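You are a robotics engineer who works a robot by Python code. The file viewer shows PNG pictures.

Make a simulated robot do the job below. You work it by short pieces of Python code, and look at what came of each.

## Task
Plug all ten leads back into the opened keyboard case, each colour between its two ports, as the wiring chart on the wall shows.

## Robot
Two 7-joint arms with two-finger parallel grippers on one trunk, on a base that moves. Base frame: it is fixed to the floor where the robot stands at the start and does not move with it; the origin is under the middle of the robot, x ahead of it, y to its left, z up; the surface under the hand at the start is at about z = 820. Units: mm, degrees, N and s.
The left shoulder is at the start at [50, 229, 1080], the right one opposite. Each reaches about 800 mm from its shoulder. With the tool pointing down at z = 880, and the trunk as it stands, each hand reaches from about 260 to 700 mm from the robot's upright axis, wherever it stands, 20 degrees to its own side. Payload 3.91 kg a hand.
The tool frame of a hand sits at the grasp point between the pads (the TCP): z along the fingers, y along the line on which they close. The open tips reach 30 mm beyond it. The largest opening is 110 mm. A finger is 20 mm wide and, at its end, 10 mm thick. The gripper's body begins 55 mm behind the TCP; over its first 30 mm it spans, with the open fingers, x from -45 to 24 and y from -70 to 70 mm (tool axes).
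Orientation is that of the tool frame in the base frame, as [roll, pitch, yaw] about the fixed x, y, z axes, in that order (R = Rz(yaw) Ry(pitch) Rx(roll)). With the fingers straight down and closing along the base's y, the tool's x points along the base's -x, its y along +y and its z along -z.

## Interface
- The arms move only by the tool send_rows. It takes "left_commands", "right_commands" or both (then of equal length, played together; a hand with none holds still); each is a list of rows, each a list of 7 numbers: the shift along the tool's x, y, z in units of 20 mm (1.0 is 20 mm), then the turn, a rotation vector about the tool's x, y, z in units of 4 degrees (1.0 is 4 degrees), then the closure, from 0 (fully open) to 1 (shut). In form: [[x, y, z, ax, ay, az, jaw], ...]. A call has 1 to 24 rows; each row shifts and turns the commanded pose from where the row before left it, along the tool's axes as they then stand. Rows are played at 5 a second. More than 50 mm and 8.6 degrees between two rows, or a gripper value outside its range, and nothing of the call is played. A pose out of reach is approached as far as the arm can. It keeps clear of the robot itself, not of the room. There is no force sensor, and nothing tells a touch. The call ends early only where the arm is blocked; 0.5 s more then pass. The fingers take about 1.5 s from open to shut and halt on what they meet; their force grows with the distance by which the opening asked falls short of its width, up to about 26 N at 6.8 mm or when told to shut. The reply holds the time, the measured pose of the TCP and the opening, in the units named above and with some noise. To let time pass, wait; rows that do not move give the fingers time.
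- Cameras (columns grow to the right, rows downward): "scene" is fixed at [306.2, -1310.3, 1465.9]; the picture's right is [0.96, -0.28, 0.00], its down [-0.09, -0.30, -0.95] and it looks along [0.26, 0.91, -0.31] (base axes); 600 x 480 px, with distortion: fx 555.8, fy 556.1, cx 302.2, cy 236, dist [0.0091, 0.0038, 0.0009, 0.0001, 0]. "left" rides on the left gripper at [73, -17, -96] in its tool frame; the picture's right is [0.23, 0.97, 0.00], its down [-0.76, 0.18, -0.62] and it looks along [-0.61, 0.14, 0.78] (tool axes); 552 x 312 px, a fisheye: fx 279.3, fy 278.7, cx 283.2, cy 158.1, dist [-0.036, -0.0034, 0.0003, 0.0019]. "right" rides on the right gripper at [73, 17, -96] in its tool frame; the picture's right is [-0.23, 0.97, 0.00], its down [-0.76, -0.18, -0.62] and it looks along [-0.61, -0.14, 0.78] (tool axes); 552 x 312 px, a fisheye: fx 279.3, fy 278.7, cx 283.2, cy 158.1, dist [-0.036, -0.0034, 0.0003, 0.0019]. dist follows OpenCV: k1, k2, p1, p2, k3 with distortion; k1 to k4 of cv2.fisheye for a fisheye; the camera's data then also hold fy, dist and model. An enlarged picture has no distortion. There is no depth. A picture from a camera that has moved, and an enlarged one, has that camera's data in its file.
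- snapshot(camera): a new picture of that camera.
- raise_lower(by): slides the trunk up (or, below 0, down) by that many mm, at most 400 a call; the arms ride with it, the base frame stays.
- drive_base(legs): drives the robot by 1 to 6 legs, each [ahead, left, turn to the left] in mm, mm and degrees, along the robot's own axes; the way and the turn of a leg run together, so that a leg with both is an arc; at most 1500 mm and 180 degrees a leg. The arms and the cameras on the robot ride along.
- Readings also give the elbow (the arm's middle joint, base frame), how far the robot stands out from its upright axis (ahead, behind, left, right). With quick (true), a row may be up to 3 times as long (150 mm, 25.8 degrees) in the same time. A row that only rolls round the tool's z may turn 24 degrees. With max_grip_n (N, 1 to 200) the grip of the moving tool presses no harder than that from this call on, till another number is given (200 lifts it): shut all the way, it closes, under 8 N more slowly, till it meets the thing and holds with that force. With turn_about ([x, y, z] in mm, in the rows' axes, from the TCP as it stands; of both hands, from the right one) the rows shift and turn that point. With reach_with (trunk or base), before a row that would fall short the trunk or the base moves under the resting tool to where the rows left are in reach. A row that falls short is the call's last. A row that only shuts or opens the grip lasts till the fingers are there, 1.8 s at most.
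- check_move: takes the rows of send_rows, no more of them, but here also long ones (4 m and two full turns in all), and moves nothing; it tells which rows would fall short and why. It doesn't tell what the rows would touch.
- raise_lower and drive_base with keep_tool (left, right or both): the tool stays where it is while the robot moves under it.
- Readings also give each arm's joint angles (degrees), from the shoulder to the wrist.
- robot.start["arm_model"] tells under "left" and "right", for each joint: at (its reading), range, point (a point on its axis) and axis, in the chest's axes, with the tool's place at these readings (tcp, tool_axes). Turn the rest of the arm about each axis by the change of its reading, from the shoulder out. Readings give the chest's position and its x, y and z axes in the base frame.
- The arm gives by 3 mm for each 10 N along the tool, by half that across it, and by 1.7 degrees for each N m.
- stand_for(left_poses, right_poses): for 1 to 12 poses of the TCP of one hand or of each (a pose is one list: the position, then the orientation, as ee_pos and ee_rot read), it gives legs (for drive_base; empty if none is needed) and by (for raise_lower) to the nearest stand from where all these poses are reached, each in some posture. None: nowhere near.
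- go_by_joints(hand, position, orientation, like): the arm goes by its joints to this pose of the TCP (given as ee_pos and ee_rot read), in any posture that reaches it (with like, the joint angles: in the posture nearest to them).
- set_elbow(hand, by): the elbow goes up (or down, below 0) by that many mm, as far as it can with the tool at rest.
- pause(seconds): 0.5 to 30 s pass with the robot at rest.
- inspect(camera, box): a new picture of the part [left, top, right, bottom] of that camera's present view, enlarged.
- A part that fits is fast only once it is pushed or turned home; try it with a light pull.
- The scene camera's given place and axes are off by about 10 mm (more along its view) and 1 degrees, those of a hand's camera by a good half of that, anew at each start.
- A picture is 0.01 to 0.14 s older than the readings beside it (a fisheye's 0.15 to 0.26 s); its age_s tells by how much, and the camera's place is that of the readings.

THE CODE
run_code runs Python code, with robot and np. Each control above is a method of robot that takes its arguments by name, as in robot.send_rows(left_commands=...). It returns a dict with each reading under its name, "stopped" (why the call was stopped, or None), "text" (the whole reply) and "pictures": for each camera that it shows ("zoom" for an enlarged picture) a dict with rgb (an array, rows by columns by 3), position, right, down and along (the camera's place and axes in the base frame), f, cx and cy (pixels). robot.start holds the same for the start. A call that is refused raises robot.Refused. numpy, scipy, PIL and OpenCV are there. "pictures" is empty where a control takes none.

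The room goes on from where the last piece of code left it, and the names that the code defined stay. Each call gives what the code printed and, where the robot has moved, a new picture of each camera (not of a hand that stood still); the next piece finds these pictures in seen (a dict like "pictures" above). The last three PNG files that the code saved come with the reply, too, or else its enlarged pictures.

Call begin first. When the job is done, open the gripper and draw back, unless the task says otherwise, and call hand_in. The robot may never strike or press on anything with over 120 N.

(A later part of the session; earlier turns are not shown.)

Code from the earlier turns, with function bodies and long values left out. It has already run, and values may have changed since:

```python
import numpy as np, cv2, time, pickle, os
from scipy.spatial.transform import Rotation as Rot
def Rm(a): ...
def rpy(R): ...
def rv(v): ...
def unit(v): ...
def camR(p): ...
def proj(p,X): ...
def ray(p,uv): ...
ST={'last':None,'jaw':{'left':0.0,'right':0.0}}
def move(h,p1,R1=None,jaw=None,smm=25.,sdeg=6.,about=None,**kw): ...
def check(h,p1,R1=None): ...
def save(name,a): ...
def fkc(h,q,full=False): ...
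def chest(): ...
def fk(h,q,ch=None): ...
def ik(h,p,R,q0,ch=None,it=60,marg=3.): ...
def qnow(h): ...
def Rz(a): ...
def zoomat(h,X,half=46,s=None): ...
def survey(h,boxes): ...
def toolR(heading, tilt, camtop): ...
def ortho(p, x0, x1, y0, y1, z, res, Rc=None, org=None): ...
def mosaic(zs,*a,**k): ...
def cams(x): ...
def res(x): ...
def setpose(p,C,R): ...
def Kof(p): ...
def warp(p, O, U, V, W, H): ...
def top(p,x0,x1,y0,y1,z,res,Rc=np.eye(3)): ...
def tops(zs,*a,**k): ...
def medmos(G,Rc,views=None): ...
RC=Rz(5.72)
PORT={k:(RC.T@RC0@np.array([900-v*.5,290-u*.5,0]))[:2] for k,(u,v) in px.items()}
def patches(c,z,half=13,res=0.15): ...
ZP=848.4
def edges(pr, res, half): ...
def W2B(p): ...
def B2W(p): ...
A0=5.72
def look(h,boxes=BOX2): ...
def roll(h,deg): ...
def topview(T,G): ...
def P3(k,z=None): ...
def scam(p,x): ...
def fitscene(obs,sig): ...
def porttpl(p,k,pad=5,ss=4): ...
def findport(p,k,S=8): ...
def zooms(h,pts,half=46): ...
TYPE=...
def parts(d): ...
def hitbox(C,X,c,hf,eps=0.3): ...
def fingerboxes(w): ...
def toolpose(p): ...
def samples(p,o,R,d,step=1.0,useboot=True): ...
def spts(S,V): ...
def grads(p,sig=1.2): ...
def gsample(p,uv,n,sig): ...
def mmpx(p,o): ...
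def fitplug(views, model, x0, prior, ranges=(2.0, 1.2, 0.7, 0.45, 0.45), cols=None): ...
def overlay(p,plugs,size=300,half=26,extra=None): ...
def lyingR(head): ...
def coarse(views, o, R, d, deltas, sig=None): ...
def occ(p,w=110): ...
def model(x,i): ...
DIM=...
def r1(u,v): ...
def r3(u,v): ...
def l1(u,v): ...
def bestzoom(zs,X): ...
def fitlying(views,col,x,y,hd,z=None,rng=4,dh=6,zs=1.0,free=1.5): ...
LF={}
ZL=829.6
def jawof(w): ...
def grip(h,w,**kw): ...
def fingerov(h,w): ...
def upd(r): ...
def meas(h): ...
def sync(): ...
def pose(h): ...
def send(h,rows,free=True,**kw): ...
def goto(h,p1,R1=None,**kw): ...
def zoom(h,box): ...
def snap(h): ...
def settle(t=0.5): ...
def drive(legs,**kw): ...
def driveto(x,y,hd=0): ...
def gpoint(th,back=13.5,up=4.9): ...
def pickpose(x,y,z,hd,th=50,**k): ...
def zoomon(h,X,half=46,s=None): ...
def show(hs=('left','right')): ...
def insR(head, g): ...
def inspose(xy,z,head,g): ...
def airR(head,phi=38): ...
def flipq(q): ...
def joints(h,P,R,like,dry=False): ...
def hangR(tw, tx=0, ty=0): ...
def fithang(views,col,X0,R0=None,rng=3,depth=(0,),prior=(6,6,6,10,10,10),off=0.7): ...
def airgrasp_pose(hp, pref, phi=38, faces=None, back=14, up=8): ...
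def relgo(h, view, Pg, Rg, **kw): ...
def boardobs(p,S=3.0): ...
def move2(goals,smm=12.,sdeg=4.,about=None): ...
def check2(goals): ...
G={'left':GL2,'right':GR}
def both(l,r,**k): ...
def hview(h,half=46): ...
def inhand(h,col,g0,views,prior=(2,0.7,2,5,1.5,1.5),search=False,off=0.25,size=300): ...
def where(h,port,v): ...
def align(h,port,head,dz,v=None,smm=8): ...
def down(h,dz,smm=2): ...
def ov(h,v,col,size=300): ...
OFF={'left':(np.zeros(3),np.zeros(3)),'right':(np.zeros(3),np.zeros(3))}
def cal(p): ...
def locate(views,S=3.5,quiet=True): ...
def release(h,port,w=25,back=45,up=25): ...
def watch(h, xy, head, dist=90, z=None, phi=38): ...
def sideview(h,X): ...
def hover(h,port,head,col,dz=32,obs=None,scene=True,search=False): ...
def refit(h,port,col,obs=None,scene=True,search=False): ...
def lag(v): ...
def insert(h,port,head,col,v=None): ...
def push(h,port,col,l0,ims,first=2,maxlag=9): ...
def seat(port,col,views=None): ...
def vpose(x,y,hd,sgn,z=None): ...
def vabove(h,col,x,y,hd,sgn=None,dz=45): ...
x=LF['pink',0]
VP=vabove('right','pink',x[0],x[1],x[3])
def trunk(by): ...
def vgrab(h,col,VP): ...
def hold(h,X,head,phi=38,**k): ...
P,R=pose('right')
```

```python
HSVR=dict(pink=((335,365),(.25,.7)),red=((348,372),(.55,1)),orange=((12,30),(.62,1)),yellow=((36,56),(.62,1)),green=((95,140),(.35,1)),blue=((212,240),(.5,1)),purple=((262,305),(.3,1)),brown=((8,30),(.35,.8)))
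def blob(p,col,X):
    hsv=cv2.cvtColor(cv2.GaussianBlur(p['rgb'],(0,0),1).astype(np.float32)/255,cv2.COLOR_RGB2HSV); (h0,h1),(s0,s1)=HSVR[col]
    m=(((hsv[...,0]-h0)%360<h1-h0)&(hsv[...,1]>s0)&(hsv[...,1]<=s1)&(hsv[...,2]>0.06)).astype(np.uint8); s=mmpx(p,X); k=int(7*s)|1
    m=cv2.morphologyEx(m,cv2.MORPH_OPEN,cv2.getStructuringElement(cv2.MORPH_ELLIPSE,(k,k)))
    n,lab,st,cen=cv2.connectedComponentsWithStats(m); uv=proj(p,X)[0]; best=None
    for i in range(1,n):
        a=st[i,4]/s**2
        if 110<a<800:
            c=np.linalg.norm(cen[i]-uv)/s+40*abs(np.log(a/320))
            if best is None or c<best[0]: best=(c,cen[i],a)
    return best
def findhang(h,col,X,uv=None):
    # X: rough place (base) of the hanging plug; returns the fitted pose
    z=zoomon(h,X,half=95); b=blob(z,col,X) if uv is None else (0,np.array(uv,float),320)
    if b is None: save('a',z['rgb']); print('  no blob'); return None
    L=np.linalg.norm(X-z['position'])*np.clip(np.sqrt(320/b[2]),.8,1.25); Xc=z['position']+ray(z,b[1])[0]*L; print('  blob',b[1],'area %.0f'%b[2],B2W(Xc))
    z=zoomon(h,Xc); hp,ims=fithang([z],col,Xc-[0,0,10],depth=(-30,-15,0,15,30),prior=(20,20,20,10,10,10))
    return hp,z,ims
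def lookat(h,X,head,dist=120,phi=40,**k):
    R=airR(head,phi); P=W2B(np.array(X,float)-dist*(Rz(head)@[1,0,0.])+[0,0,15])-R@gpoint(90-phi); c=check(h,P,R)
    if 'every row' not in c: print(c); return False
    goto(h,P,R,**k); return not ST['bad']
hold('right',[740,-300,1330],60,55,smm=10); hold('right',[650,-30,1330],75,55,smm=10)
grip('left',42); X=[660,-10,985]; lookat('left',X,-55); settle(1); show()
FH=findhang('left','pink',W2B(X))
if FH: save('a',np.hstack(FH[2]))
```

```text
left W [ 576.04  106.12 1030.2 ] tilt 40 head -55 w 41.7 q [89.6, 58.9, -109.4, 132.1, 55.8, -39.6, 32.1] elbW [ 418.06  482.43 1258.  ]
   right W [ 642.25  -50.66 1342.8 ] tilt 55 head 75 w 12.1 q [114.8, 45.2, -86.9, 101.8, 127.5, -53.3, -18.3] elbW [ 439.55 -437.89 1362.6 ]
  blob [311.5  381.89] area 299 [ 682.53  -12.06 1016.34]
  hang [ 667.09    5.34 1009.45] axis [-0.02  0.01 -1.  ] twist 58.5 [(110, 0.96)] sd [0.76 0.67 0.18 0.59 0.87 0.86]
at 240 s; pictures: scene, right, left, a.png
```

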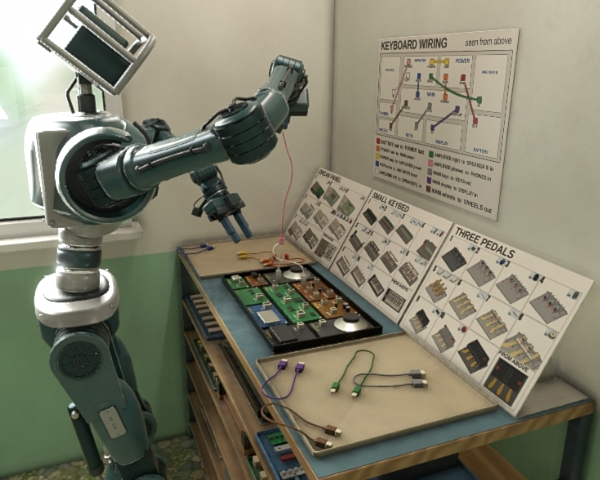

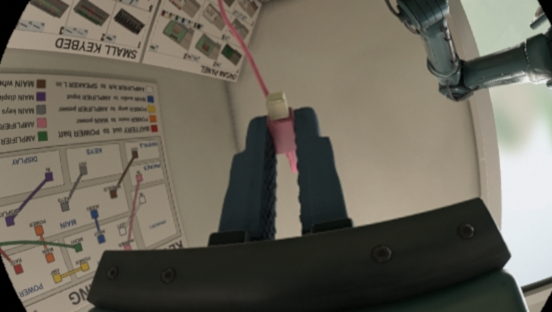

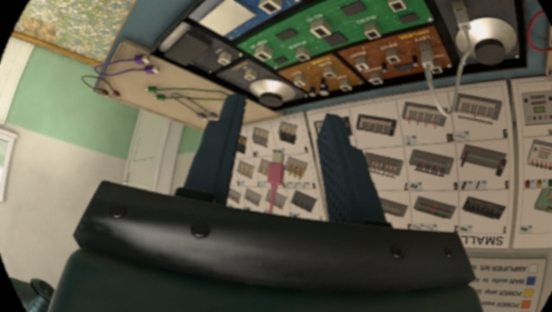

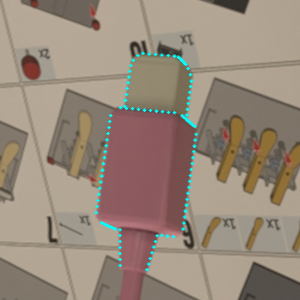

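```python
def airgrab(h,col,FH,pref,faces=None,phi=41,back=13.5,up=6):
    hp,z,_=FH; kw=dict(phi=phi,faces=faces,back=back,up=up); gp=gpoint(90-phi,back,up)
    P,R,n,k=airgrasp_pose(hp,pref,**kw); print('  heading %.0f faces %d'%(np.degrees(np.arctan2(*B2W(n)[1::-1])),k))
    for PP in (P-50*n,P):
        c=check(h,PP,R)
        if 'every row' not in c: print(c); return None
    if abs(ST['last'][h+'_grip_width']-42)>3: grip(h,42)
    goto(h,P-50*n,R,about=gp); settle()
    z2=zoomon(h,hp[0]); hp,ims=fithang([z2],col,hp[0],hp[1],rng=6,depth=(-5,0,5)); hp2,im=fithang([z2,z],col,hp[0],hp[1],rng=1)
    if np.linalg.norm(hp2[0]-hp[0])<4: hp=hp2
    for it in range(2):
        P,R,n,k=airgrasp_pose(hp,pref,**kw); relgo(h,z2,P,R,smm=8 if it==0 else 3); settle(0.8)
        z2=zoomon(h,hp[0]); hpn,im=fithang([z2],col,hp[0],hp[1],rng=4,depth=(-4,0,4),prior=(3,3,3,5,5,5))
        P,R,n,k=airgrasp_pose(hpn,pref,**kw); Pt,Rt=toolpose(z2); d=P+R@gp-(Pt+Rt@gp); hp=hpn
        print('  rest along %.1f side %.1f up %.1f turn'%(d@n,d@R[:,1],d[2]),rpy(Rt.T@R))
        if abs(d@n)<1.6 and abs(d[2])<1 and abs(d@R[:,1])<1.5: break
    ims+=im
    if abs(d@n)>4.5 or abs(d[2])>2.5: print('  NOT CLOSED'); return False,ims
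    grip(h,0); settle(); print('  width',ST['last'][h+'_grip_width'])
    g0=(Rt.T@(hp[0]-Pt)*[1,0,1],R.T@hp[1]); s=cal(snap(h)); Pt,Rt=toolpose(s)
    G[h],im=inhand(h,col,g0,[zoomon(h,Pt+Rt@g0[0],s=s)],prior=(1.5,0.7,1.5,3,1.5,1.5))
    return True,ims+im
ok,ims=airgrab('left','pink',FH,-40); print(ok); save('a',np.hstack(ims)); show()
```

```text
heading -31 faces 1
  hang [ 665.31   11.5  1009.52] axis [-0.02  0.03 -1.  ] twist 62.5 [(111, 0.91)] sd [0.98 0.35 0.33 0.54 1.23 0.6 ]
  hang [ 665.52   11.43 1009.09] axis [-0.08  0.06 -0.99] twist 62.4 [(107, 0.89), (111, 0.23)] sd [0.83 0.3  0.29 0.43 0.94 0.57]
  hang [ 665.69   10.77 1009.04] axis [-0.05  0.03 -1.  ] twist 61.7 [(107, 0.93)] sd [0.62 0.16 0.34 0.34 0.93 0.6 ]
  rest along 0.2 side -0.3 up 0.4 turn [ 0.62 -2.08  0.19]
  width 11.4
  in hand left [ 3.45  0.56 34.97] tilt 38.4 side -0.5 [(42, 0.95)] sd [0.51 0.17 1.09 1.06 0.77 0.77]
True
   left W [ 650.53   18.96 1040.8 ] tilt 35 head -27 w 11.4 q [84.9, 30.3, -98.3, 115.2, 48.5, -66.3, 67.8] elbW [ 511.97  363.38 1235.7 ]
   right W [ 642.52  -49.99 1343.  ] tilt 55 head 75 w 12.1 q [113.9, 45.2, -86.4, 102.1, 126.8, -53.2, -18.0] elbW [ 438.78 -438.52 1364.7 ]
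at 246 s; pictures: scene, left, a.png
```

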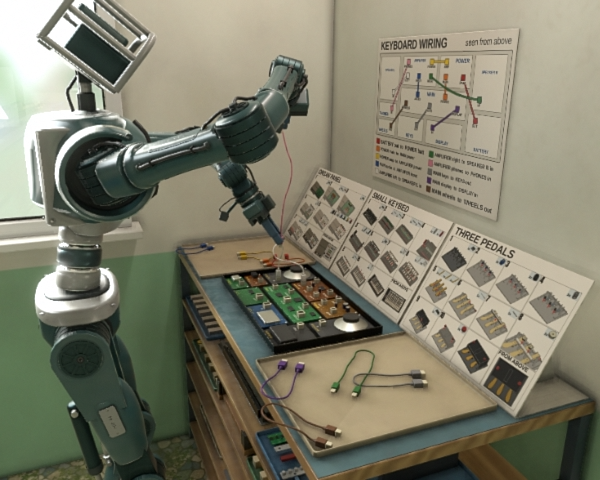

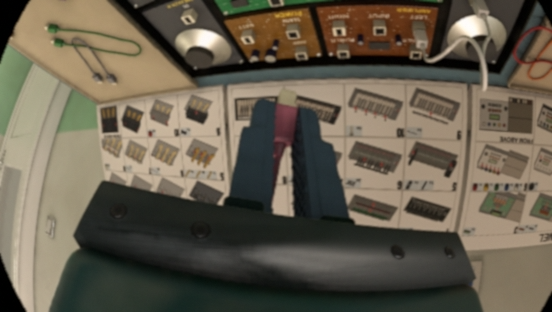

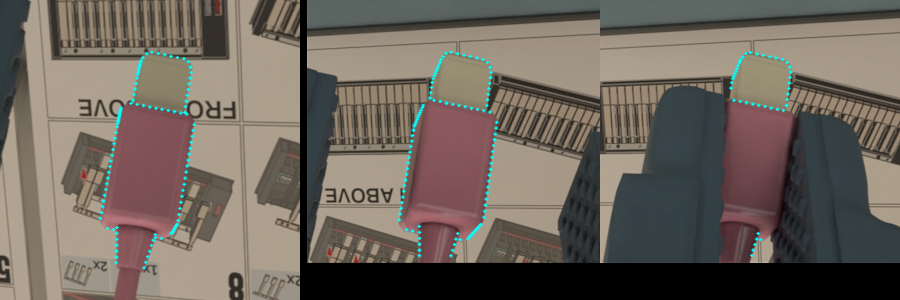

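```python
import inspect as _i
def airgrab(h,col,FH,pref,faces=None,phi=41,back=13.5,up=6):
    hp,z,_=FH; kw=dict(phi=phi,faces=faces,back=back,up=up); gp=gpoint(90-phi,back,up)
    P,R,n,k=airgrasp_pose(hp,pref,**kw); print('  heading %.0f faces %d'%(np.degrees(np.arctan2(*B2W(n)[1::-1])),k))
    for PP in (P-50*n,P):
        c=check(h,PP,R)
        if 'every row' not in c: print(c); return False,[z['rgb']]
    if abs(ST['last'][h+'_grip_width']-42)>3: grip(h,42)
    goto(h,P-50*n,R,about=gp); settle()
    for it in range(6):
        z2=zoomon(h,hp[0]); hpn,ims=fithang([z2],col,hp[0],hp[1],rng=8 if it==0 else 5,depth=(-5,0,5)); mv=np.linalg.norm(hpn[0]-hp[0]); hp=hpn
        if it and mv<1.2: break
        settle(1.3)
    for it in range(2):
        P,R,n,k=airgrasp_pose(hp,pref,**kw); relgo(h,z2,P,R,smm=8 if it==0 else 3); settle(0.8)
        z2=zoomon(h,hp[0]); hpn,im=fithang([z2],col,hp[0],hp[1],rng=4,depth=(-4,0,4),prior=(3,3,3,5,5,5))
        P,R,n,k=airgrasp_pose(hpn,pref,**kw); Pt,Rt=toolpose(z2); d=P+R@gp-(Pt+Rt@gp); hp=hpn
        print('  rest along %.1f side %.1f up %.1f turn'%(d@n,d@R[:,1],d[2]),rpy(Rt.T@R))
        if abs(d@n)<1.6 and abs(d[2])<1 and abs(d@R[:,1])<1.5: break
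    ims+=im
    if abs(d@n)>4.5 or abs(d[2])>2.5: print('  NOT CLOSED'); return False,ims
    grip(h,0); settle(); print('  width',ST['last'][h+'_grip_width'])
    g0=(Rt.T@(hp[0]-Pt)*[1,0,1],R.T@hp[1]); s=cal(snap(h)); Pt,Rt=toolpose(s)
    G[h],im=inhand(h,col,g0,[zoomon(h,Pt+Rt@g0[0],s=s)],prior=(1.5,0.7,1.5,3,1.5,1.5))
    return True,ims+im
GP=np.array([0,0,26.])
def hp_(X,head,phi): R=airR(head,phi); return W2B(X)-R@GP,R
def two(l,r,**k):
    goals={'left':hp_(l[:3],l[3],l[4]),'right':hp_(r[:3],r[3],r[4])}; c=check2(goals)
    if 'every row' not in c: print(c); return False
    move2(goals,about={'left':GP,'right':GP},**k); return not ST['bad']
ok=two((660,50,1110,-50,42),(655,-170,1250,75,55),smm=14)
ok=ok and two((660,60,1230,-70,45),(660,-160,1110,75,55),smm=14)
ok=ok and two((660,45,1310,-70,45),(660,-45,1035,75,55),smm=12)
settle(); show(); save('a',zoomon('scene',W2B([660,0,1150]),half=130)['rgb'])
```

```text
left W [ 653.75   61.15 1327.7 ] tilt 45 head -70 w 11.4 q [108.7, 43.4, -77.9, 100.0, 114.9, -67.1, -7.8] elbW [ 462.21  423.54 1349.5 ]
   right W [ 655.64  -65.47 1049.1 ] tilt 55 head 75 w 12.1 q [83.9, 48.5, -102.5, 106.1, 115.1, -24.5, -41.3] elbW [ 448.15 -450.31 1240.2 ]
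at 255 s; pictures: scene, right, left, a.png
```

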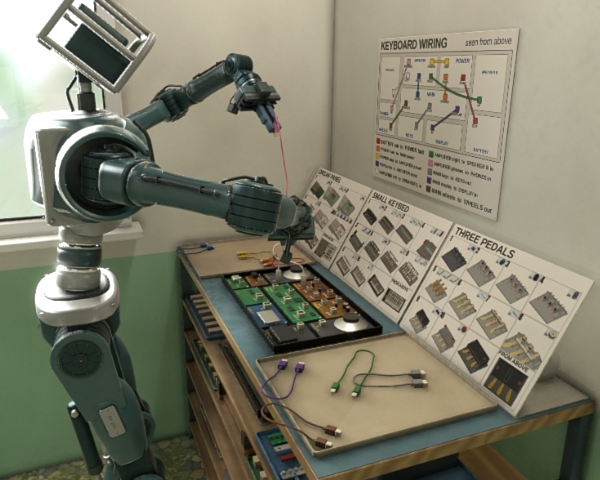

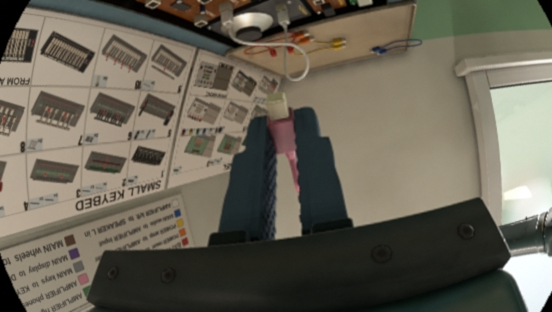

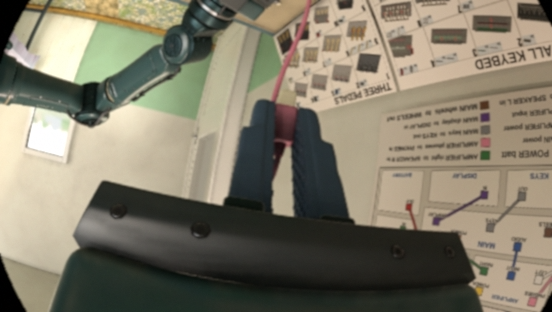

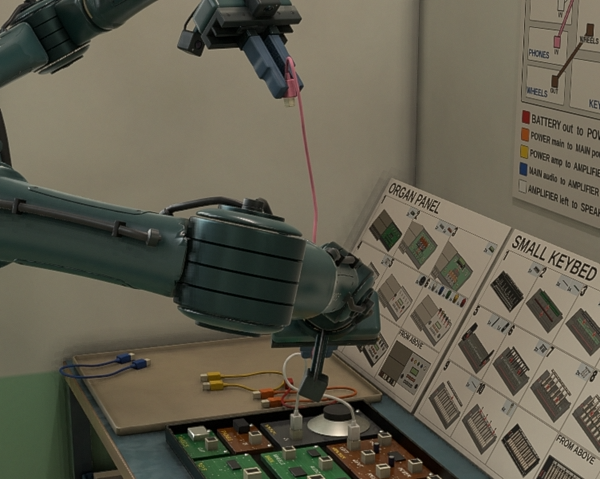

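```python
grip('right',42); G.pop('right',None); P,R=pose('right'); goto('right',P+W2B([-15,-55,0]),R,smm=15)
X=[670,15,1020]; lookat('right',X,70,dist=130); settle(4)
FH=findhang('right','pink',W2B(X))
if FH: save('a',np.hstack(FH[2]))
```

```text
blob [259.08 298.54] area 325 [ 672.03   13.42 1026.13]
  hang [ 680.56   29.43 1009.53] axis [ 0.06  0.01 -1.  ] twist 95.2 [(109, 0.35)] sd [0.48 1.4  0.4  1.95 0.76 2.95]
at 262 s; pictures: scene, right, a.png
```

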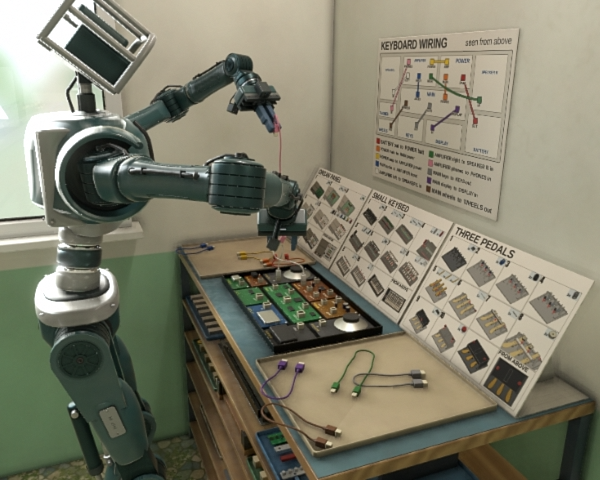

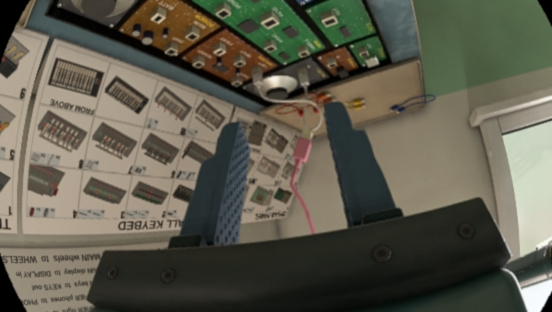

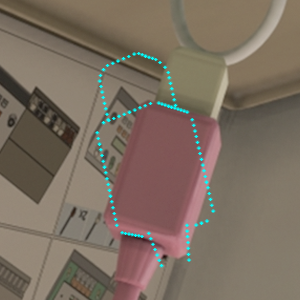

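```python
def searchplug(p,col,Xc,depth=(-25,0,25),inpl=range(-48,49,12),outp=(-25,0,25),rng=2.4):
    # Xc: rough centre of the plug's body
    d=DIM[TYPE[col]]; C=camR(p); ry=unit(Xc-p['position']); e1=unit(np.cross(ry,[0,0,1.])); e2=np.cross(ry,e1); cands=[]
    offs=[a*e1+b*e2+c*ry for a in np.arange(-rng,rng+.1,1.2) for b in np.arange(-rng,rng+.1,1.2) for c in depth]
    for tw in range(0,90 if TYPE[col]=='sq' else 180,18):
        for op in outp:
            for ip in inpl:
                R=rv(ry*ip)@rv(e1*op)@hangR(tw); Rs=[rv(ry*e)@R for e in(-4,0,4)]
                ds=[(Xc+o+10*RR[:,2],RR) for RR in Rs for o in offs]; o0=Xc+10*R[:,2]
                sc=coarse([p],o0,R,d,ds); cands.append((sc.max()/np.sqrt(len(samples(p,o0,R,d,step=1.5))+1),ds[int(np.argmax(sc))]))
    cands.sort(key=lambda a:-a[0]); best=None
    for s,(o0,Rr) in cands[:8]:
        def model(x,i): return o0+x[:3],rv(x[3:6])@Rr,d
        x,q,sd=fitplug([p],model,np.zeros(6),[20,20,20,15,15,15],ranges=(2.5,2,1.2,.7,.45)); sc=q[0][1]*np.sqrt(q[0][0])
        if best is None or sc>best[0]: best=(sc,model(x,0)[:2])
    return fithang([p],col,*best[1],rng=1,prior=(10,10,10,10,10,10))
def findhang(h,col,X,uv=None):
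    z=zoomon(h,X,half=95); b=blob(z,col,X) if uv is None else (0,np.array(uv,float),320)
    if b is None: save('a',z['rgb']); print('  no blob'); return None
    L=np.linalg.norm(X-z['position'])*np.clip(np.sqrt(340/b[2]),.8,1.25); Xc=z['position']+ray(z,b[1])[0]*L
    z=zoomon(h,Xc); b=blob(z,col,Xc) if uv is None else None
    if b is not None: Xc=z['position']+ray(z,b[1])[0]*L
    hp,ims=searchplug(z,col,Xc)
    return hp,z,ims
t=time.time(); FH=findhang('right','pink',W2B(X)); print(time.time()-t); print(RC.T@FH[0][1]); save('a',np.hstack(FH[2]))
```

```text
hang [ 663.1     5.38 1019.2 ] axis [-0.4   0.22 -0.89] twist 65.3 [(109, 0.81)] sd [0.41 1.32 0.38 1.14 0.53 0.84]
12.142016410827637
[[ 0.42  0.81 -0.4 ]
 [ 0.91 -0.36  0.22]
 [ 0.03 -0.46 -0.89]]
at 262 s; pictures: a.png
```

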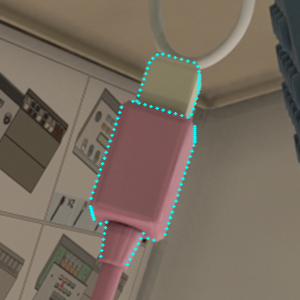

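```python
ok,ims=airgrab('right','pink',FH,70); print(ok); save('a',np.hstack(ims)); show()
```

```text
heading 65 faces 0
  hang [ 660.64    3.59 1019.68] axis [-0.41  0.2  -0.89] twist 65.3 [(111, 0.84)] sd [0.29 0.99 0.27 1.19 0.52 0.88]
  hang [ 660.82    4.02 1019.47] axis [-0.42  0.19 -0.89] twist 65.7 [(111, 0.84)] sd [0.28 0.93 0.24 1.21 0.53 0.84]
  hang [ 660.94    5.47 1019.62] axis [-0.42  0.18 -0.89] twist 66.8 [(106, 0.88)] sd [0.16 0.61 0.26 0.9  0.47 0.77]
  rest along 1.9 side 0.6 up -1.3 turn [-0.45  0.94 -0.33]
  hang [ 660.78    4.4  1018.78] axis [-0.42  0.17 -0.89] twist 66.9 [(108, 0.88)] sd [0.16 0.6  0.25 0.93 0.47 0.76]
  rest along 0.3 side -0.3 up -0.3 turn [-0.04  0.52 -0.45]
  width 11.3
  in hand right [ 3.62 -0.46 35.55] tilt 40.3 side 0.5 [(45, 0.93)] sd [0.53 0.16 1.1  1.26 0.76 0.73]
True
   left W [ 653.68   61.46 1327.8 ] tilt 45 head -70 w 11.4 q [108.7, 43.4, -77.9, 99.9, 114.9, -67.1, -7.8] elbW [ 463.73  422.59 1343.4 ]
   right W [ 664.21  -20.   1045.  ] tilt 48 head 94 w 11.3 q [85.5, 34.4, -100.7, 90.1, 127.5, -44.2, -21.9] elbW [ 497.11 -390.99 1245.  ]
at 270 s; pictures: scene, right, a.png
```

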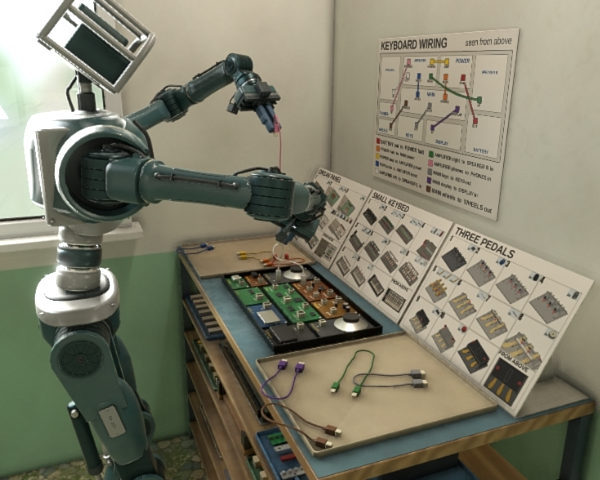

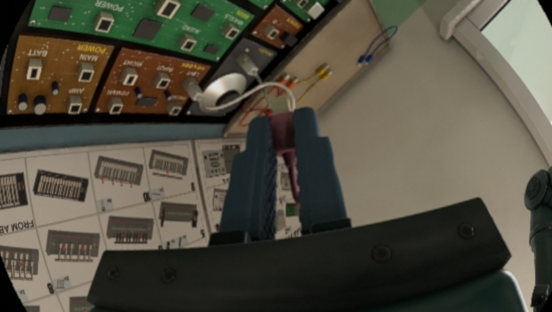

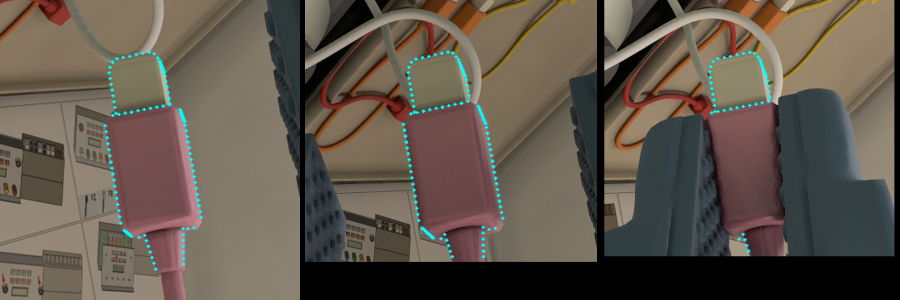

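```python
def trunkto(z): return trunk(z-ST['last']['chest position'][2])
ok=both((655,130,1260,-60),(665,-40,1110,90),smm=14)
ok=ok and both((660,150,1220,-50),(680,-40,1200,90),smm=14)
if ok:
    trunkto(1075); driveto(185,65,0); show()
    P,R=inspose(PORT['amp_phones'],ZP-6,90,G['right']); print(check('right',P,R))
```

```text
chest z 1075.2 None
  base W [183.78  66.92] hd 0.1 stopped None
   left W [ 645.99  235.49 1061.2 ] tilt 39 head -48 w 11.4 q [109.2, 61.1, -86.9, 115.4, 101.7, -65.5, 7.9] elbW [ 389.13  552.77 1135.2 ]
   right W [ 678.62   10.42 1041.2 ] tilt 40 head 90 w 11.2 q [105.4, 37.5, -91.9, 89.5, 127.8, -65.8, -42.3] elbW [ 482.74 -335.78 1144.5 ]
every row is in reach
at 279 s; pictures: scene, right, left
```

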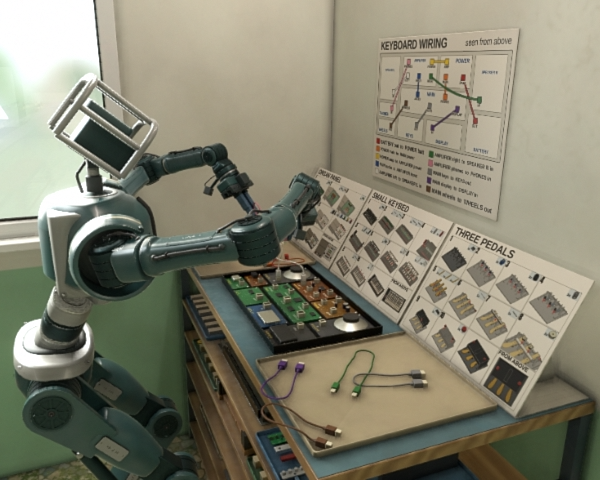

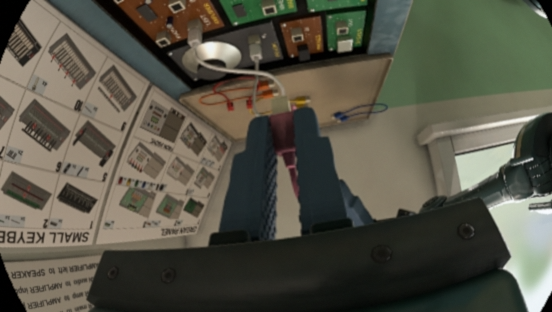

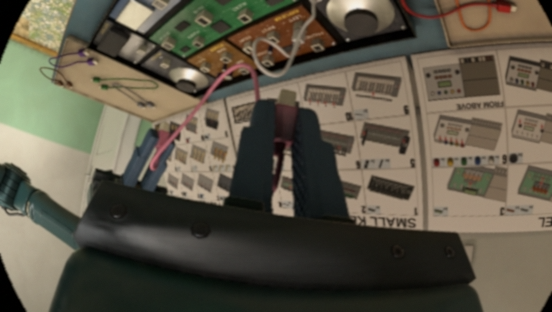

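```python
ok=both((665,205,1030,-40),(815,60,960,90),smm=12)
v,ims=hover('right','amp_phones',90,'pink',obs='left',scene=False); save('a',np.hstack(ims)); show()
```

```text
locate right n 19 in 14 shift W [0.02 0.01 0.04] [-0.01  0.    0.  ] sd [0.17 0.16 0.2 ]
  locate left n 125 in 121 shift W [ 0.19 -2.05 -1.49] [-0.04 -0.    0.07] sd [0.2  0.14 0.21]
  in hand right [ 4.17 -0.54 34.29] tilt 39.2 side 0.1 [(44, 0.91), (72, 0.19)] sd [0.16 0.1  0.3  0.84 0.88 0.83]
  right vs amp_phones: shoulder [-1.21 -3.86 34.1 ] tip [-1.16 -3.65] lean [0.29 1.16] twist -1.9 | cmd-actual [ 0.93  2.23 -1.34]
   left W [ 650.41  216.45 1059.2 ] tilt 39 head -39 w 11.4 q [110.4, 57.4, -89.1, 118.4, 92.5, -65.2, 24.9] elbW [ 407.6   543.48 1145.8 ]
   right W [818.93 100.88 910.3 ] tilt 40 head 90 w 11.2 q [87.2, 0.6, -89.5, 28.7, 125.5, -70.1, -69.6] elbW [ 543.9  -147.54 1063.6 ]
at 285 s; pictures: scene, right, left, a.png
```

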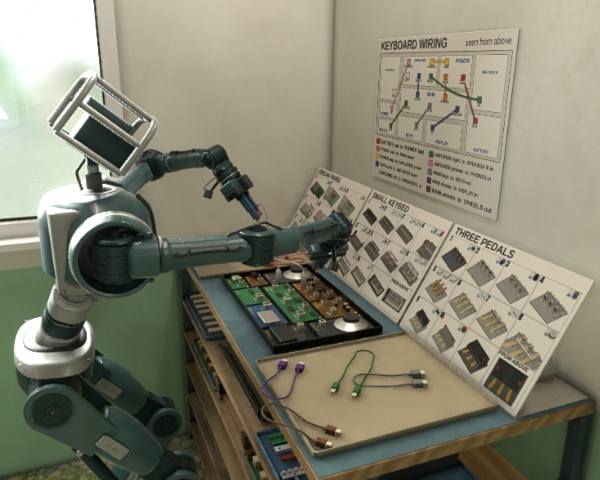

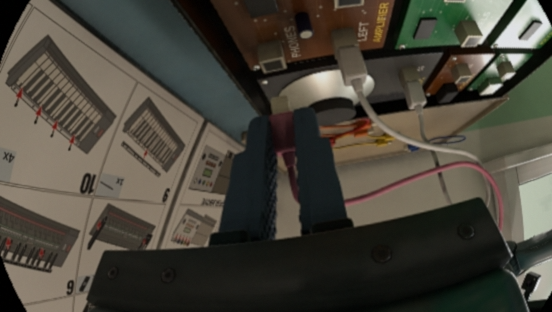

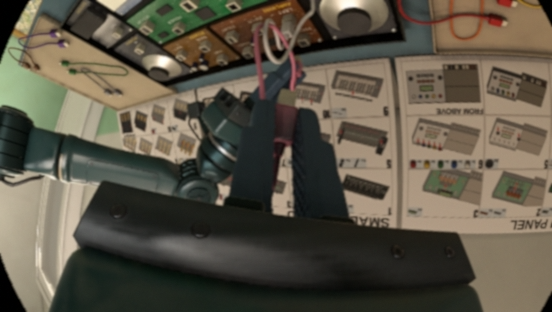

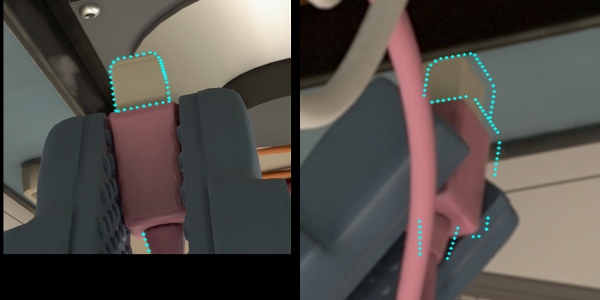

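```python
v=locate(hview('right'),quiet=False)[0]; Pt,Rt=toolpose(v); X=Pt+Rt@G['right'][0]; print(OFF)
zl=sideview('left',X); zl=sideview('left',X)
g1,i1=inhand('right','pink',G['right'],[v])
g2,i2=inhand('right','pink',G['right'],[v,zl],search=True,off=0.6,size=450)
im=v['rgb'].copy(); z2=locate([cal(zoom('right',[230,0,390,160]))])[0]; im=z2['rgb'].copy()
for k in ('amp_phones','amp_left','amp_input'):
    q=proj(z2,[P3(k)+RC@[a*6.95,b*6.95,0] for a,b in((1,1),(1,-1),(-1,-1),(-1,1))]); cv2.polylines(im,[np.round(q*8).astype(np.int32)],True,(0,255,255),1,cv2.LINE_AA,3)
save('a',np.hstack(i2+[cv2.resize(im,(450,450))]))
```

```text
locate right n 19 in 14 shift W [0.02 0.02 0.04] [-0.02  0.    0.01] sd [0.17 0.16 0.2 ]
{'left': (array([ 0.32, -2.1 , -1.43]), array([ 625.6,  280.2, 1059.2])), 'right': (array([-0.38, -1.86,  0.43]), array([804.8, 182. , 910.3]))}
  locate left n 126 in 122 shift W [-0.04 -0.01  0.01] [-0.03 -0.    0.08] sd [0.2  0.14 0.21]
  locate left n 126 in 123 shift W [ 0.    0.01 -0.  ] [-0.04 -0.01  0.08] sd [0.2  0.14 0.2 ]
  in hand right [ 4.3  -0.47 34.04] tilt 39.0 side -0.3 [(45, 0.96)] sd [0.51 0.16 1.03 1.05 0.89 0.84]
  in hand right [ 4.87 -0.3  33.  ] tilt 39.7 side 0.2 [(45, 0.89), (61, 0.64)] sd [0.25 0.11 0.48 0.48 0.75 0.74]
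at 285 s; pictures: a.png
```

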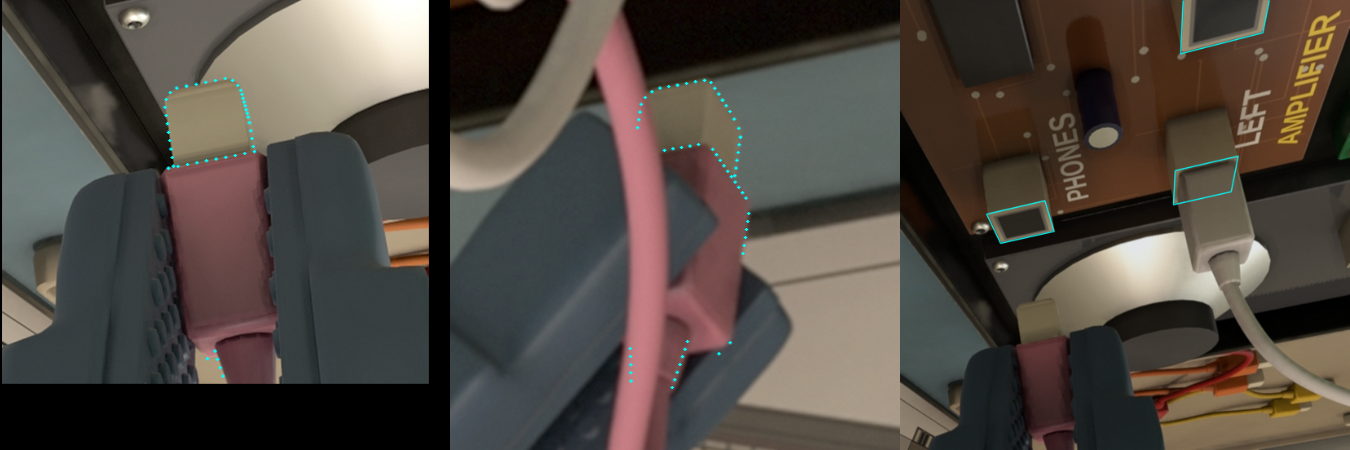

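```python
G['right'],i2=inhand('right','pink',g2,[v,zl],off=0.3)
ok,ims=insert('right','amp_phones',90,'pink',v); print(ok); save('a',np.hstack(ims))
```

```text
in hand right [ 4.94 -0.27 32.85] tilt 39.6 side 0.1 [(45, 0.91), (61, 0.66)] sd [0.15 0.1  0.27 0.47 0.73 0.73]
  right vs amp_phones: shoulder [-1.48 -5.38 34.7 ] tip [-1.42 -5.24] lean [0.3  0.82] twist -2.0 | cmd-actual [ 0.93  2.23 -1.35]
  right vs amp_phones: shoulder [-0.18  1.26 14.89] tip [-0.21  1.28] lean [-0.14  0.11] twist -0.1 | cmd-actual [ 1.07  1.03 -2.2 ]
  right vs amp_phones: shoulder [-0.06  0.18 12.95] tip [-0.03  0.17] lean [ 0.2  -0.06] twist 0.1 | cmd-actual [ 1.16  1.12 -2.17]
  right vs amp_phones: shoulder [-0.05  0.04  7.57] tip [-0.    0.07] lean [0.29 0.14] twist 0.1 | cmd-actual [ 1.2   1.35 -3.69]
  right vs amp_phones: shoulder [-0.1   0.06  5.54] tip [-0.02  0.11] lean [0.45 0.29] twist 0.0 | cmd-actual [ 1.36  1.42 -8.61]
  right vs amp_phones: shoulder [-0.12 -0.01  4.59] tip [-0.03  0.09] lean [0.54 0.58] twist 0.0 | cmd-actual [ 1.42  1.63 -9.57]
  right vs amp_phones: shoulder [-0.12 -0.06  4.09] tip [-0.02  0.06] lean [0.57 0.67] twist 0.0 | cmd-actual [  1.43   1.72 -11.05]
  right vs amp_phones: shoulder [-0.06 -0.06  1.05] tip [0.03 0.03] lean [0.52 0.52] twist 0.1 | cmd-actual [  1.32   1.65 -10.05]
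  right vs amp_phones: shoulder [-0.07 -0.06  1.03] tip [0.04 0.05] lean [0.59 0.64] twist 0.0 | cmd-actual [  1.39   1.71 -12.  ]
  NOT HOME
False
at 298 s; pictures: scene, right, a.png
```

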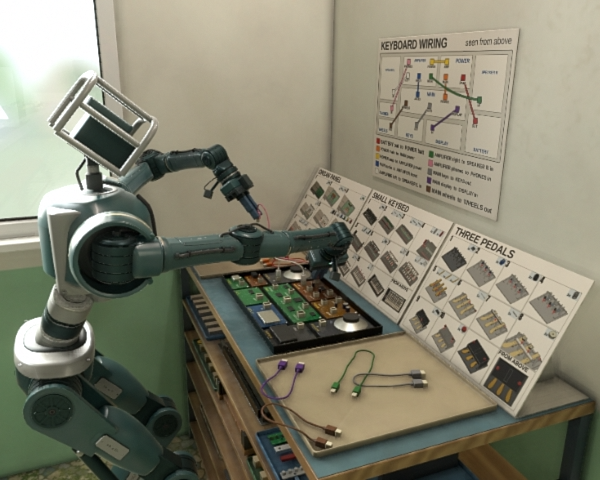

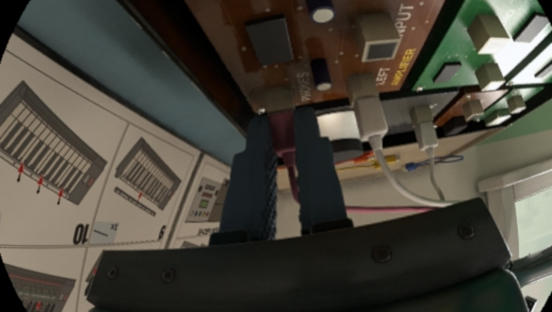

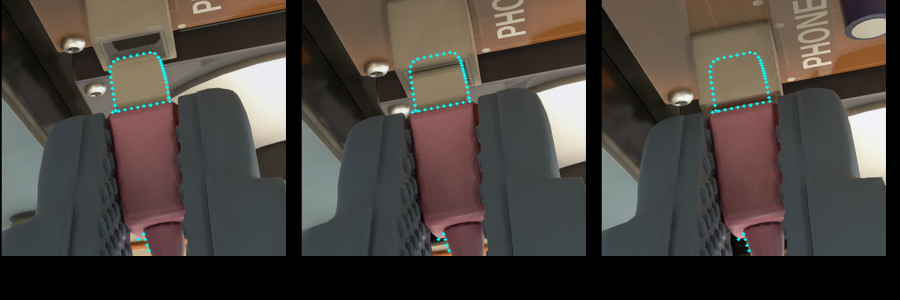

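```python
def regrasp(h,port,col,up=3,back=2):
    v=hview(h)[0]; Pt,Rt=toolpose(v); Xo=Pt+Rt@G[h][0]; Ro=Rt@G[h][1]
    grip(h,19); P,R=pose(h); hd=R[:,2].copy(); hd[2]=0; hd=unit(hd); goto(h,P+[0,0,up]-hd*back,R,smm=3,free=False); settle()
    v=hview(h)[0]; l0=lag(v)[2]; im0=overlay(v,[(P3(port),Ro,DIM[TYPE[col]])],300)
    grip(h,0); settle(); v=hview(h)[0]; Pt,Rt=toolpose(v); G[h]=(Rt.T@(Xo-Pt),Rt.T@Ro); print('  new grasp',G[h][0]); where(h,port,v)
    return l0,[im0,ov(h,v,col)]
l0,ims=regrasp('right','amp_phones','pink')
ok,ims=push('right','amp_phones','pink',l0,ims,first=5,maxlag=7); print(ok); save('a',np.hstack(ims))
```

```text
new grasp [ 5.67 -0.44 38.52]
  right vs amp_phones: shoulder [-0.04  0.07  0.97] tip [0.   0.03] lean [ 0.23 -0.21] twist 0.1 | cmd-actual [ 1.27  2.18 -4.23]
  right vs amp_phones: shoulder [-0.04 -0.01  0.96] tip [0.04 0.03] lean [0.46 0.22] twist -0.0 | cmd-actual [ 1.43  2.51 -9.06]
  right vs amp_phones: shoulder [ 0.01 -0.03  0.11] tip [0.08 0.03] lean [0.39 0.33] twist 0.1 | cmd-actual [  1.31   2.59 -10.18]
  pull test:
  right vs amp_phones: shoulder [0.07 0.01 0.08] tip [0.09 0.  ] lean [ 0.12 -0.05] twist 0.1 | cmd-actual [ 1.09  2.32 -2.33]
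True
at 306 s; pictures: scene, right, a.png
```

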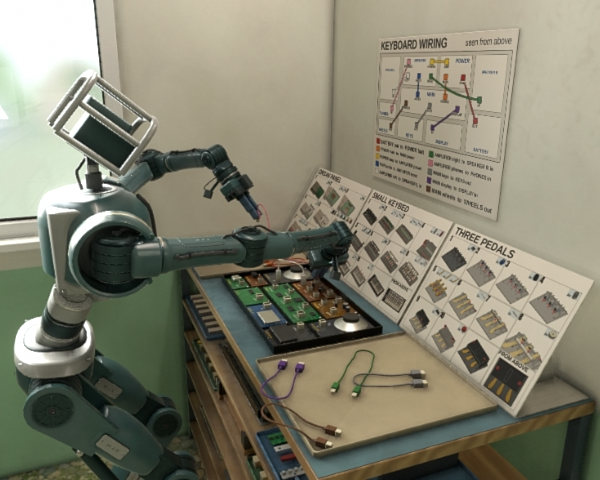

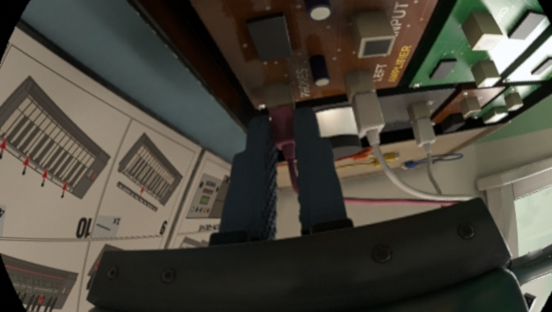

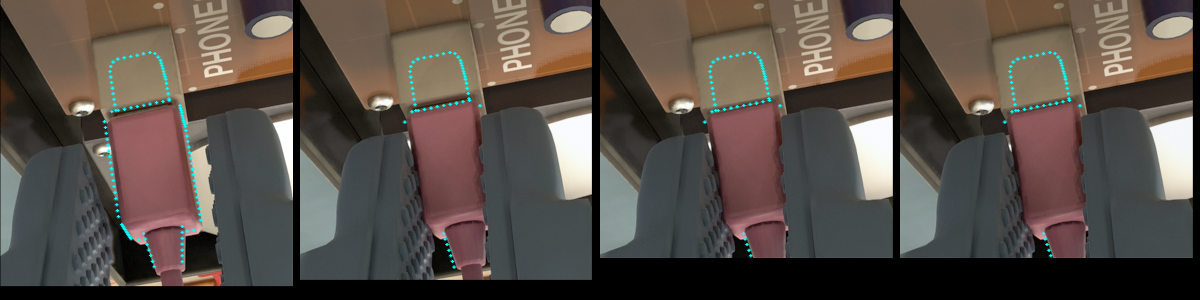

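```python
release('right','amp_phones',w=24); P,R=pose('right'); goto('right',P+W2B([-30,-50,40]),R)
grip('right',70); watch('right',PORT['phones'],80,dist=170,z=ZP+80)
P,R=inspose((640,195),960,0,G['left']); print(check('left',P,R)); goto('left',P,R,smm=10,sdeg=4,about=G['left'][0])
v,ims=hover('left','phones',0,'pink',obs='right',scene=False,search=True); save('a',np.hstack(ims)); show()
```

```text
every row is in reach
  locate left n 60 in 52 shift W [0.01 0.03 0.  ] [-0.01  0.   -0.  ] sd [0.07 0.12 0.11]
  locate right n 129 in 119 shift W [ 0.35 -0.38 -0.88] [-0.07 -0.01  0.07] sd [0.09 0.06 0.09]
  in hand left [ 4.62  0.27 32.65] tilt 37.4 side 0.0 [(43, 0.98), (43, 0.86)] sd [0.14 0.08 0.27 0.32 0.62 0.61]
  left vs phones: shoulder [-2.39 -2.62 33.58] tip [-2.23 -2.53] lean [0.89 0.5 ] twist 0.2 | cmd-actual [-0.12  1.9  -0.55]
   left W [643.95 186.05 909.9 ] tilt 38 head 1 w 11.4 q [99.6, 39.7, -104.4, 126.0, 52.2, -78.7, 92.8] elbW [ 482.27  475.3  1117.8 ]
   right W [629.51  -0.24 961.6 ] tilt 38 head 80 w 70.1 q [89.8, 46.8, -84.0, 111.2, 103.0, -58.8, -17.9] elbW [ 462.88 -376.51 1080.9 ]
at 320 s; pictures: scene, right, left, a.png
```

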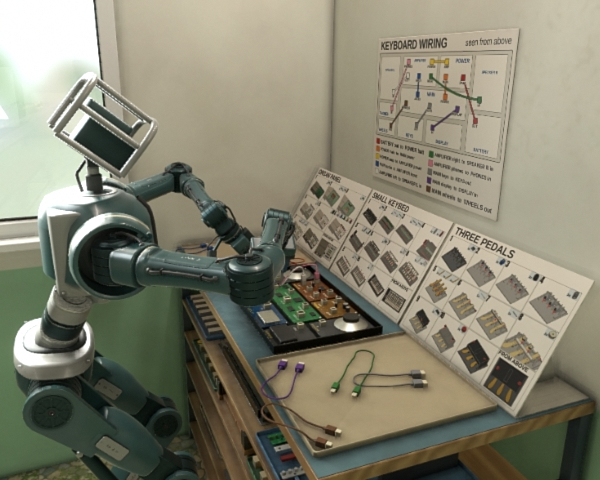

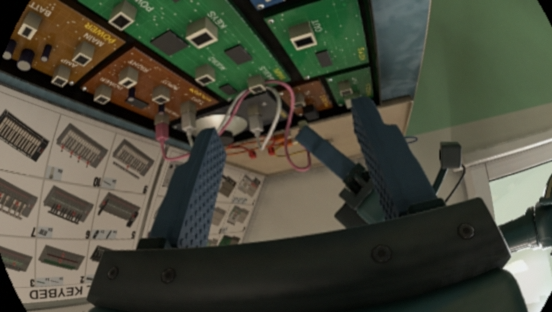

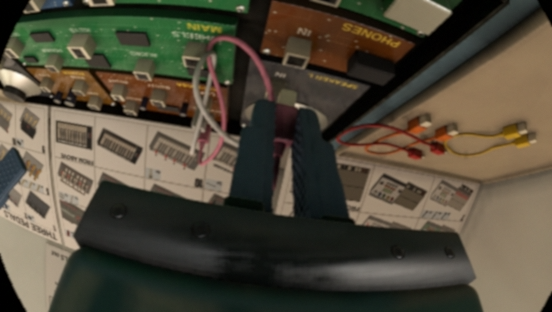

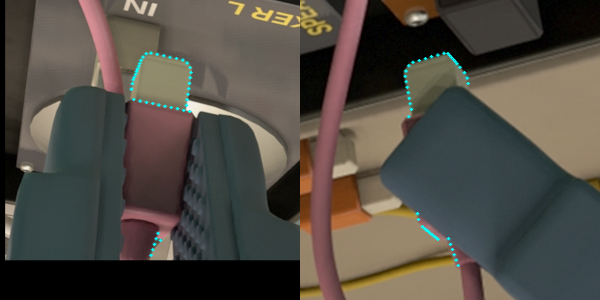

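```python
zr=sideview('right',toolpose(v)[0]+toolpose(v)[1]@G['left'][0]); Pt,Rt=toolpose(v); zr2=dict(zr,occ=zr['occ']+v['occ']); d0=DIM['sq']
def model(x,i): return Pt+Rt@(G['left'][0]+x[:3]),Rt@rv(x[3:6])@G['left'][1],dict(L=d0['L'],w=d0['w']+x[6],h=d0['h']+x[6],tl=d0['tl']+x[7],tw=d0['tw']+x[8],th=d0['th']+x[8])
x,q,sd=fitplug([v,zr2],model,np.zeros(9),[1,1,1,2,2,2,.5,.5,.5],ranges=(.7,.45,.45)); print(x,q,sd,d0)
save('a',np.hstack([zoom('right',[140,50,330,200])['rgb'][::-1,::-1],zoom('left',[160,10,330,180])['rgb'][::-1,::-1]]))
```

```text
locate right n 124 in 115 shift W [ 0.   -0.01 -0.01] [-0.07 -0.01  0.07] sd [0.09 0.06 0.09]
[ 0.08  0.    0.11 -0.38  0.5  -0.31 -0.49 -0.1   0.09] [(44, 0.98), (43, 0.91)] [0.06 0.07 0.13 0.67 0.41 0.66 0.22 0.13 0.1 ] {'L': 19.84, 'w': 12.65, 'h': 12.85, 'tl': 10.22, 'tw': 8.8, 'th': 8.8}
at 320 s; pictures: a.png
```

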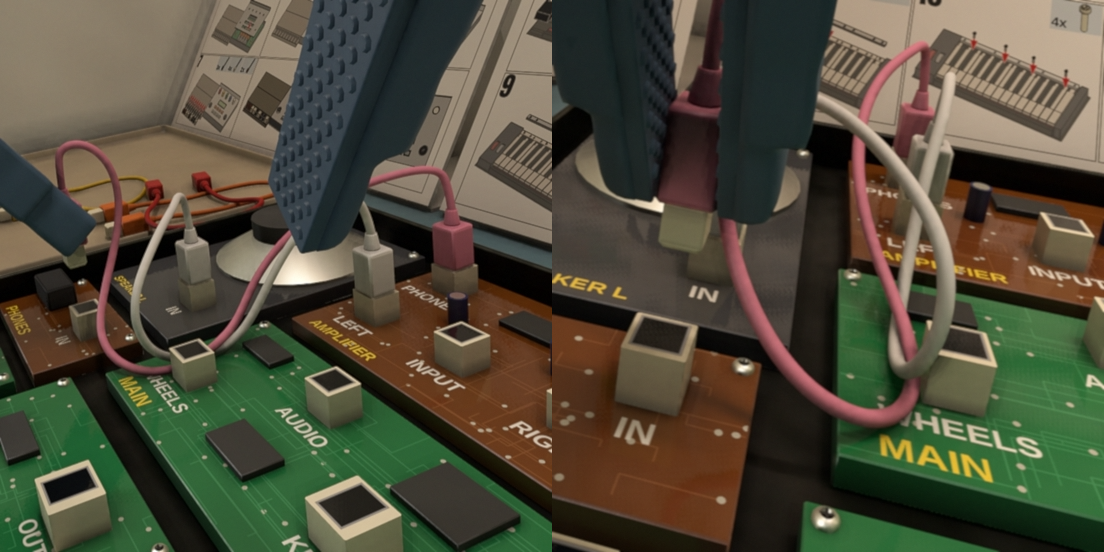

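```python
DIM['sq'].update(tw=8.95,th=8.95,w=12.8,h=12.9)
def lead(h,pts,smm=12):
    for x,y,z,hd in pts:
        P,R=inspose((x,y),z,hd,G[h]); c=check(h,P,R)
        if 'every row' not in c: print(c); return False
        goto(h,P,R,smm=smm,sdeg=4,about=G[h][0])
        if ST['bad']: return False
    return True
goto('right',pose('right')[0]+W2B([0,-40,60]))
ims=[]
lead('left',[(660,190,980,0),(680,190,1110,0)]); ims.append(zoomon('right',W2B([730,170,920]),half=100)['rgb'][::-1,::-1])
lead('left',[(800,290,1090,0),(800,330,970,0),(690,310,925,0)]); ims.append(zoomon('right',W2B([730,170,900]),half=100)['rgb'][::-1,::-1])
lead('left',[(655,200,895,0)]); settle(); ims.append(zoomon('right',W2B([730,170,880]),half=100)['rgb'][::-1,::-1]); show()
save('a',np.hstack(ims))
```

```text
left W [638.44 198.26 923.3 ] tilt 37 head -0 w 11.4 q [97.9, 43.7, -99.2, 127.8, 54.7, -80.8, 88.3] elbW [ 469.68  493.04 1104.6 ]
   right W [ 630.2   -39.51 1020.8 ] tilt 38 head 80 w 70.1 q [96.1, 51.7, -80.6, 109.3, 112.5, -66.6, -22.4] elbW [ 442.72 -396.2  1104.5 ]
at 339 s; pictures: scene, right, left, a.png
```

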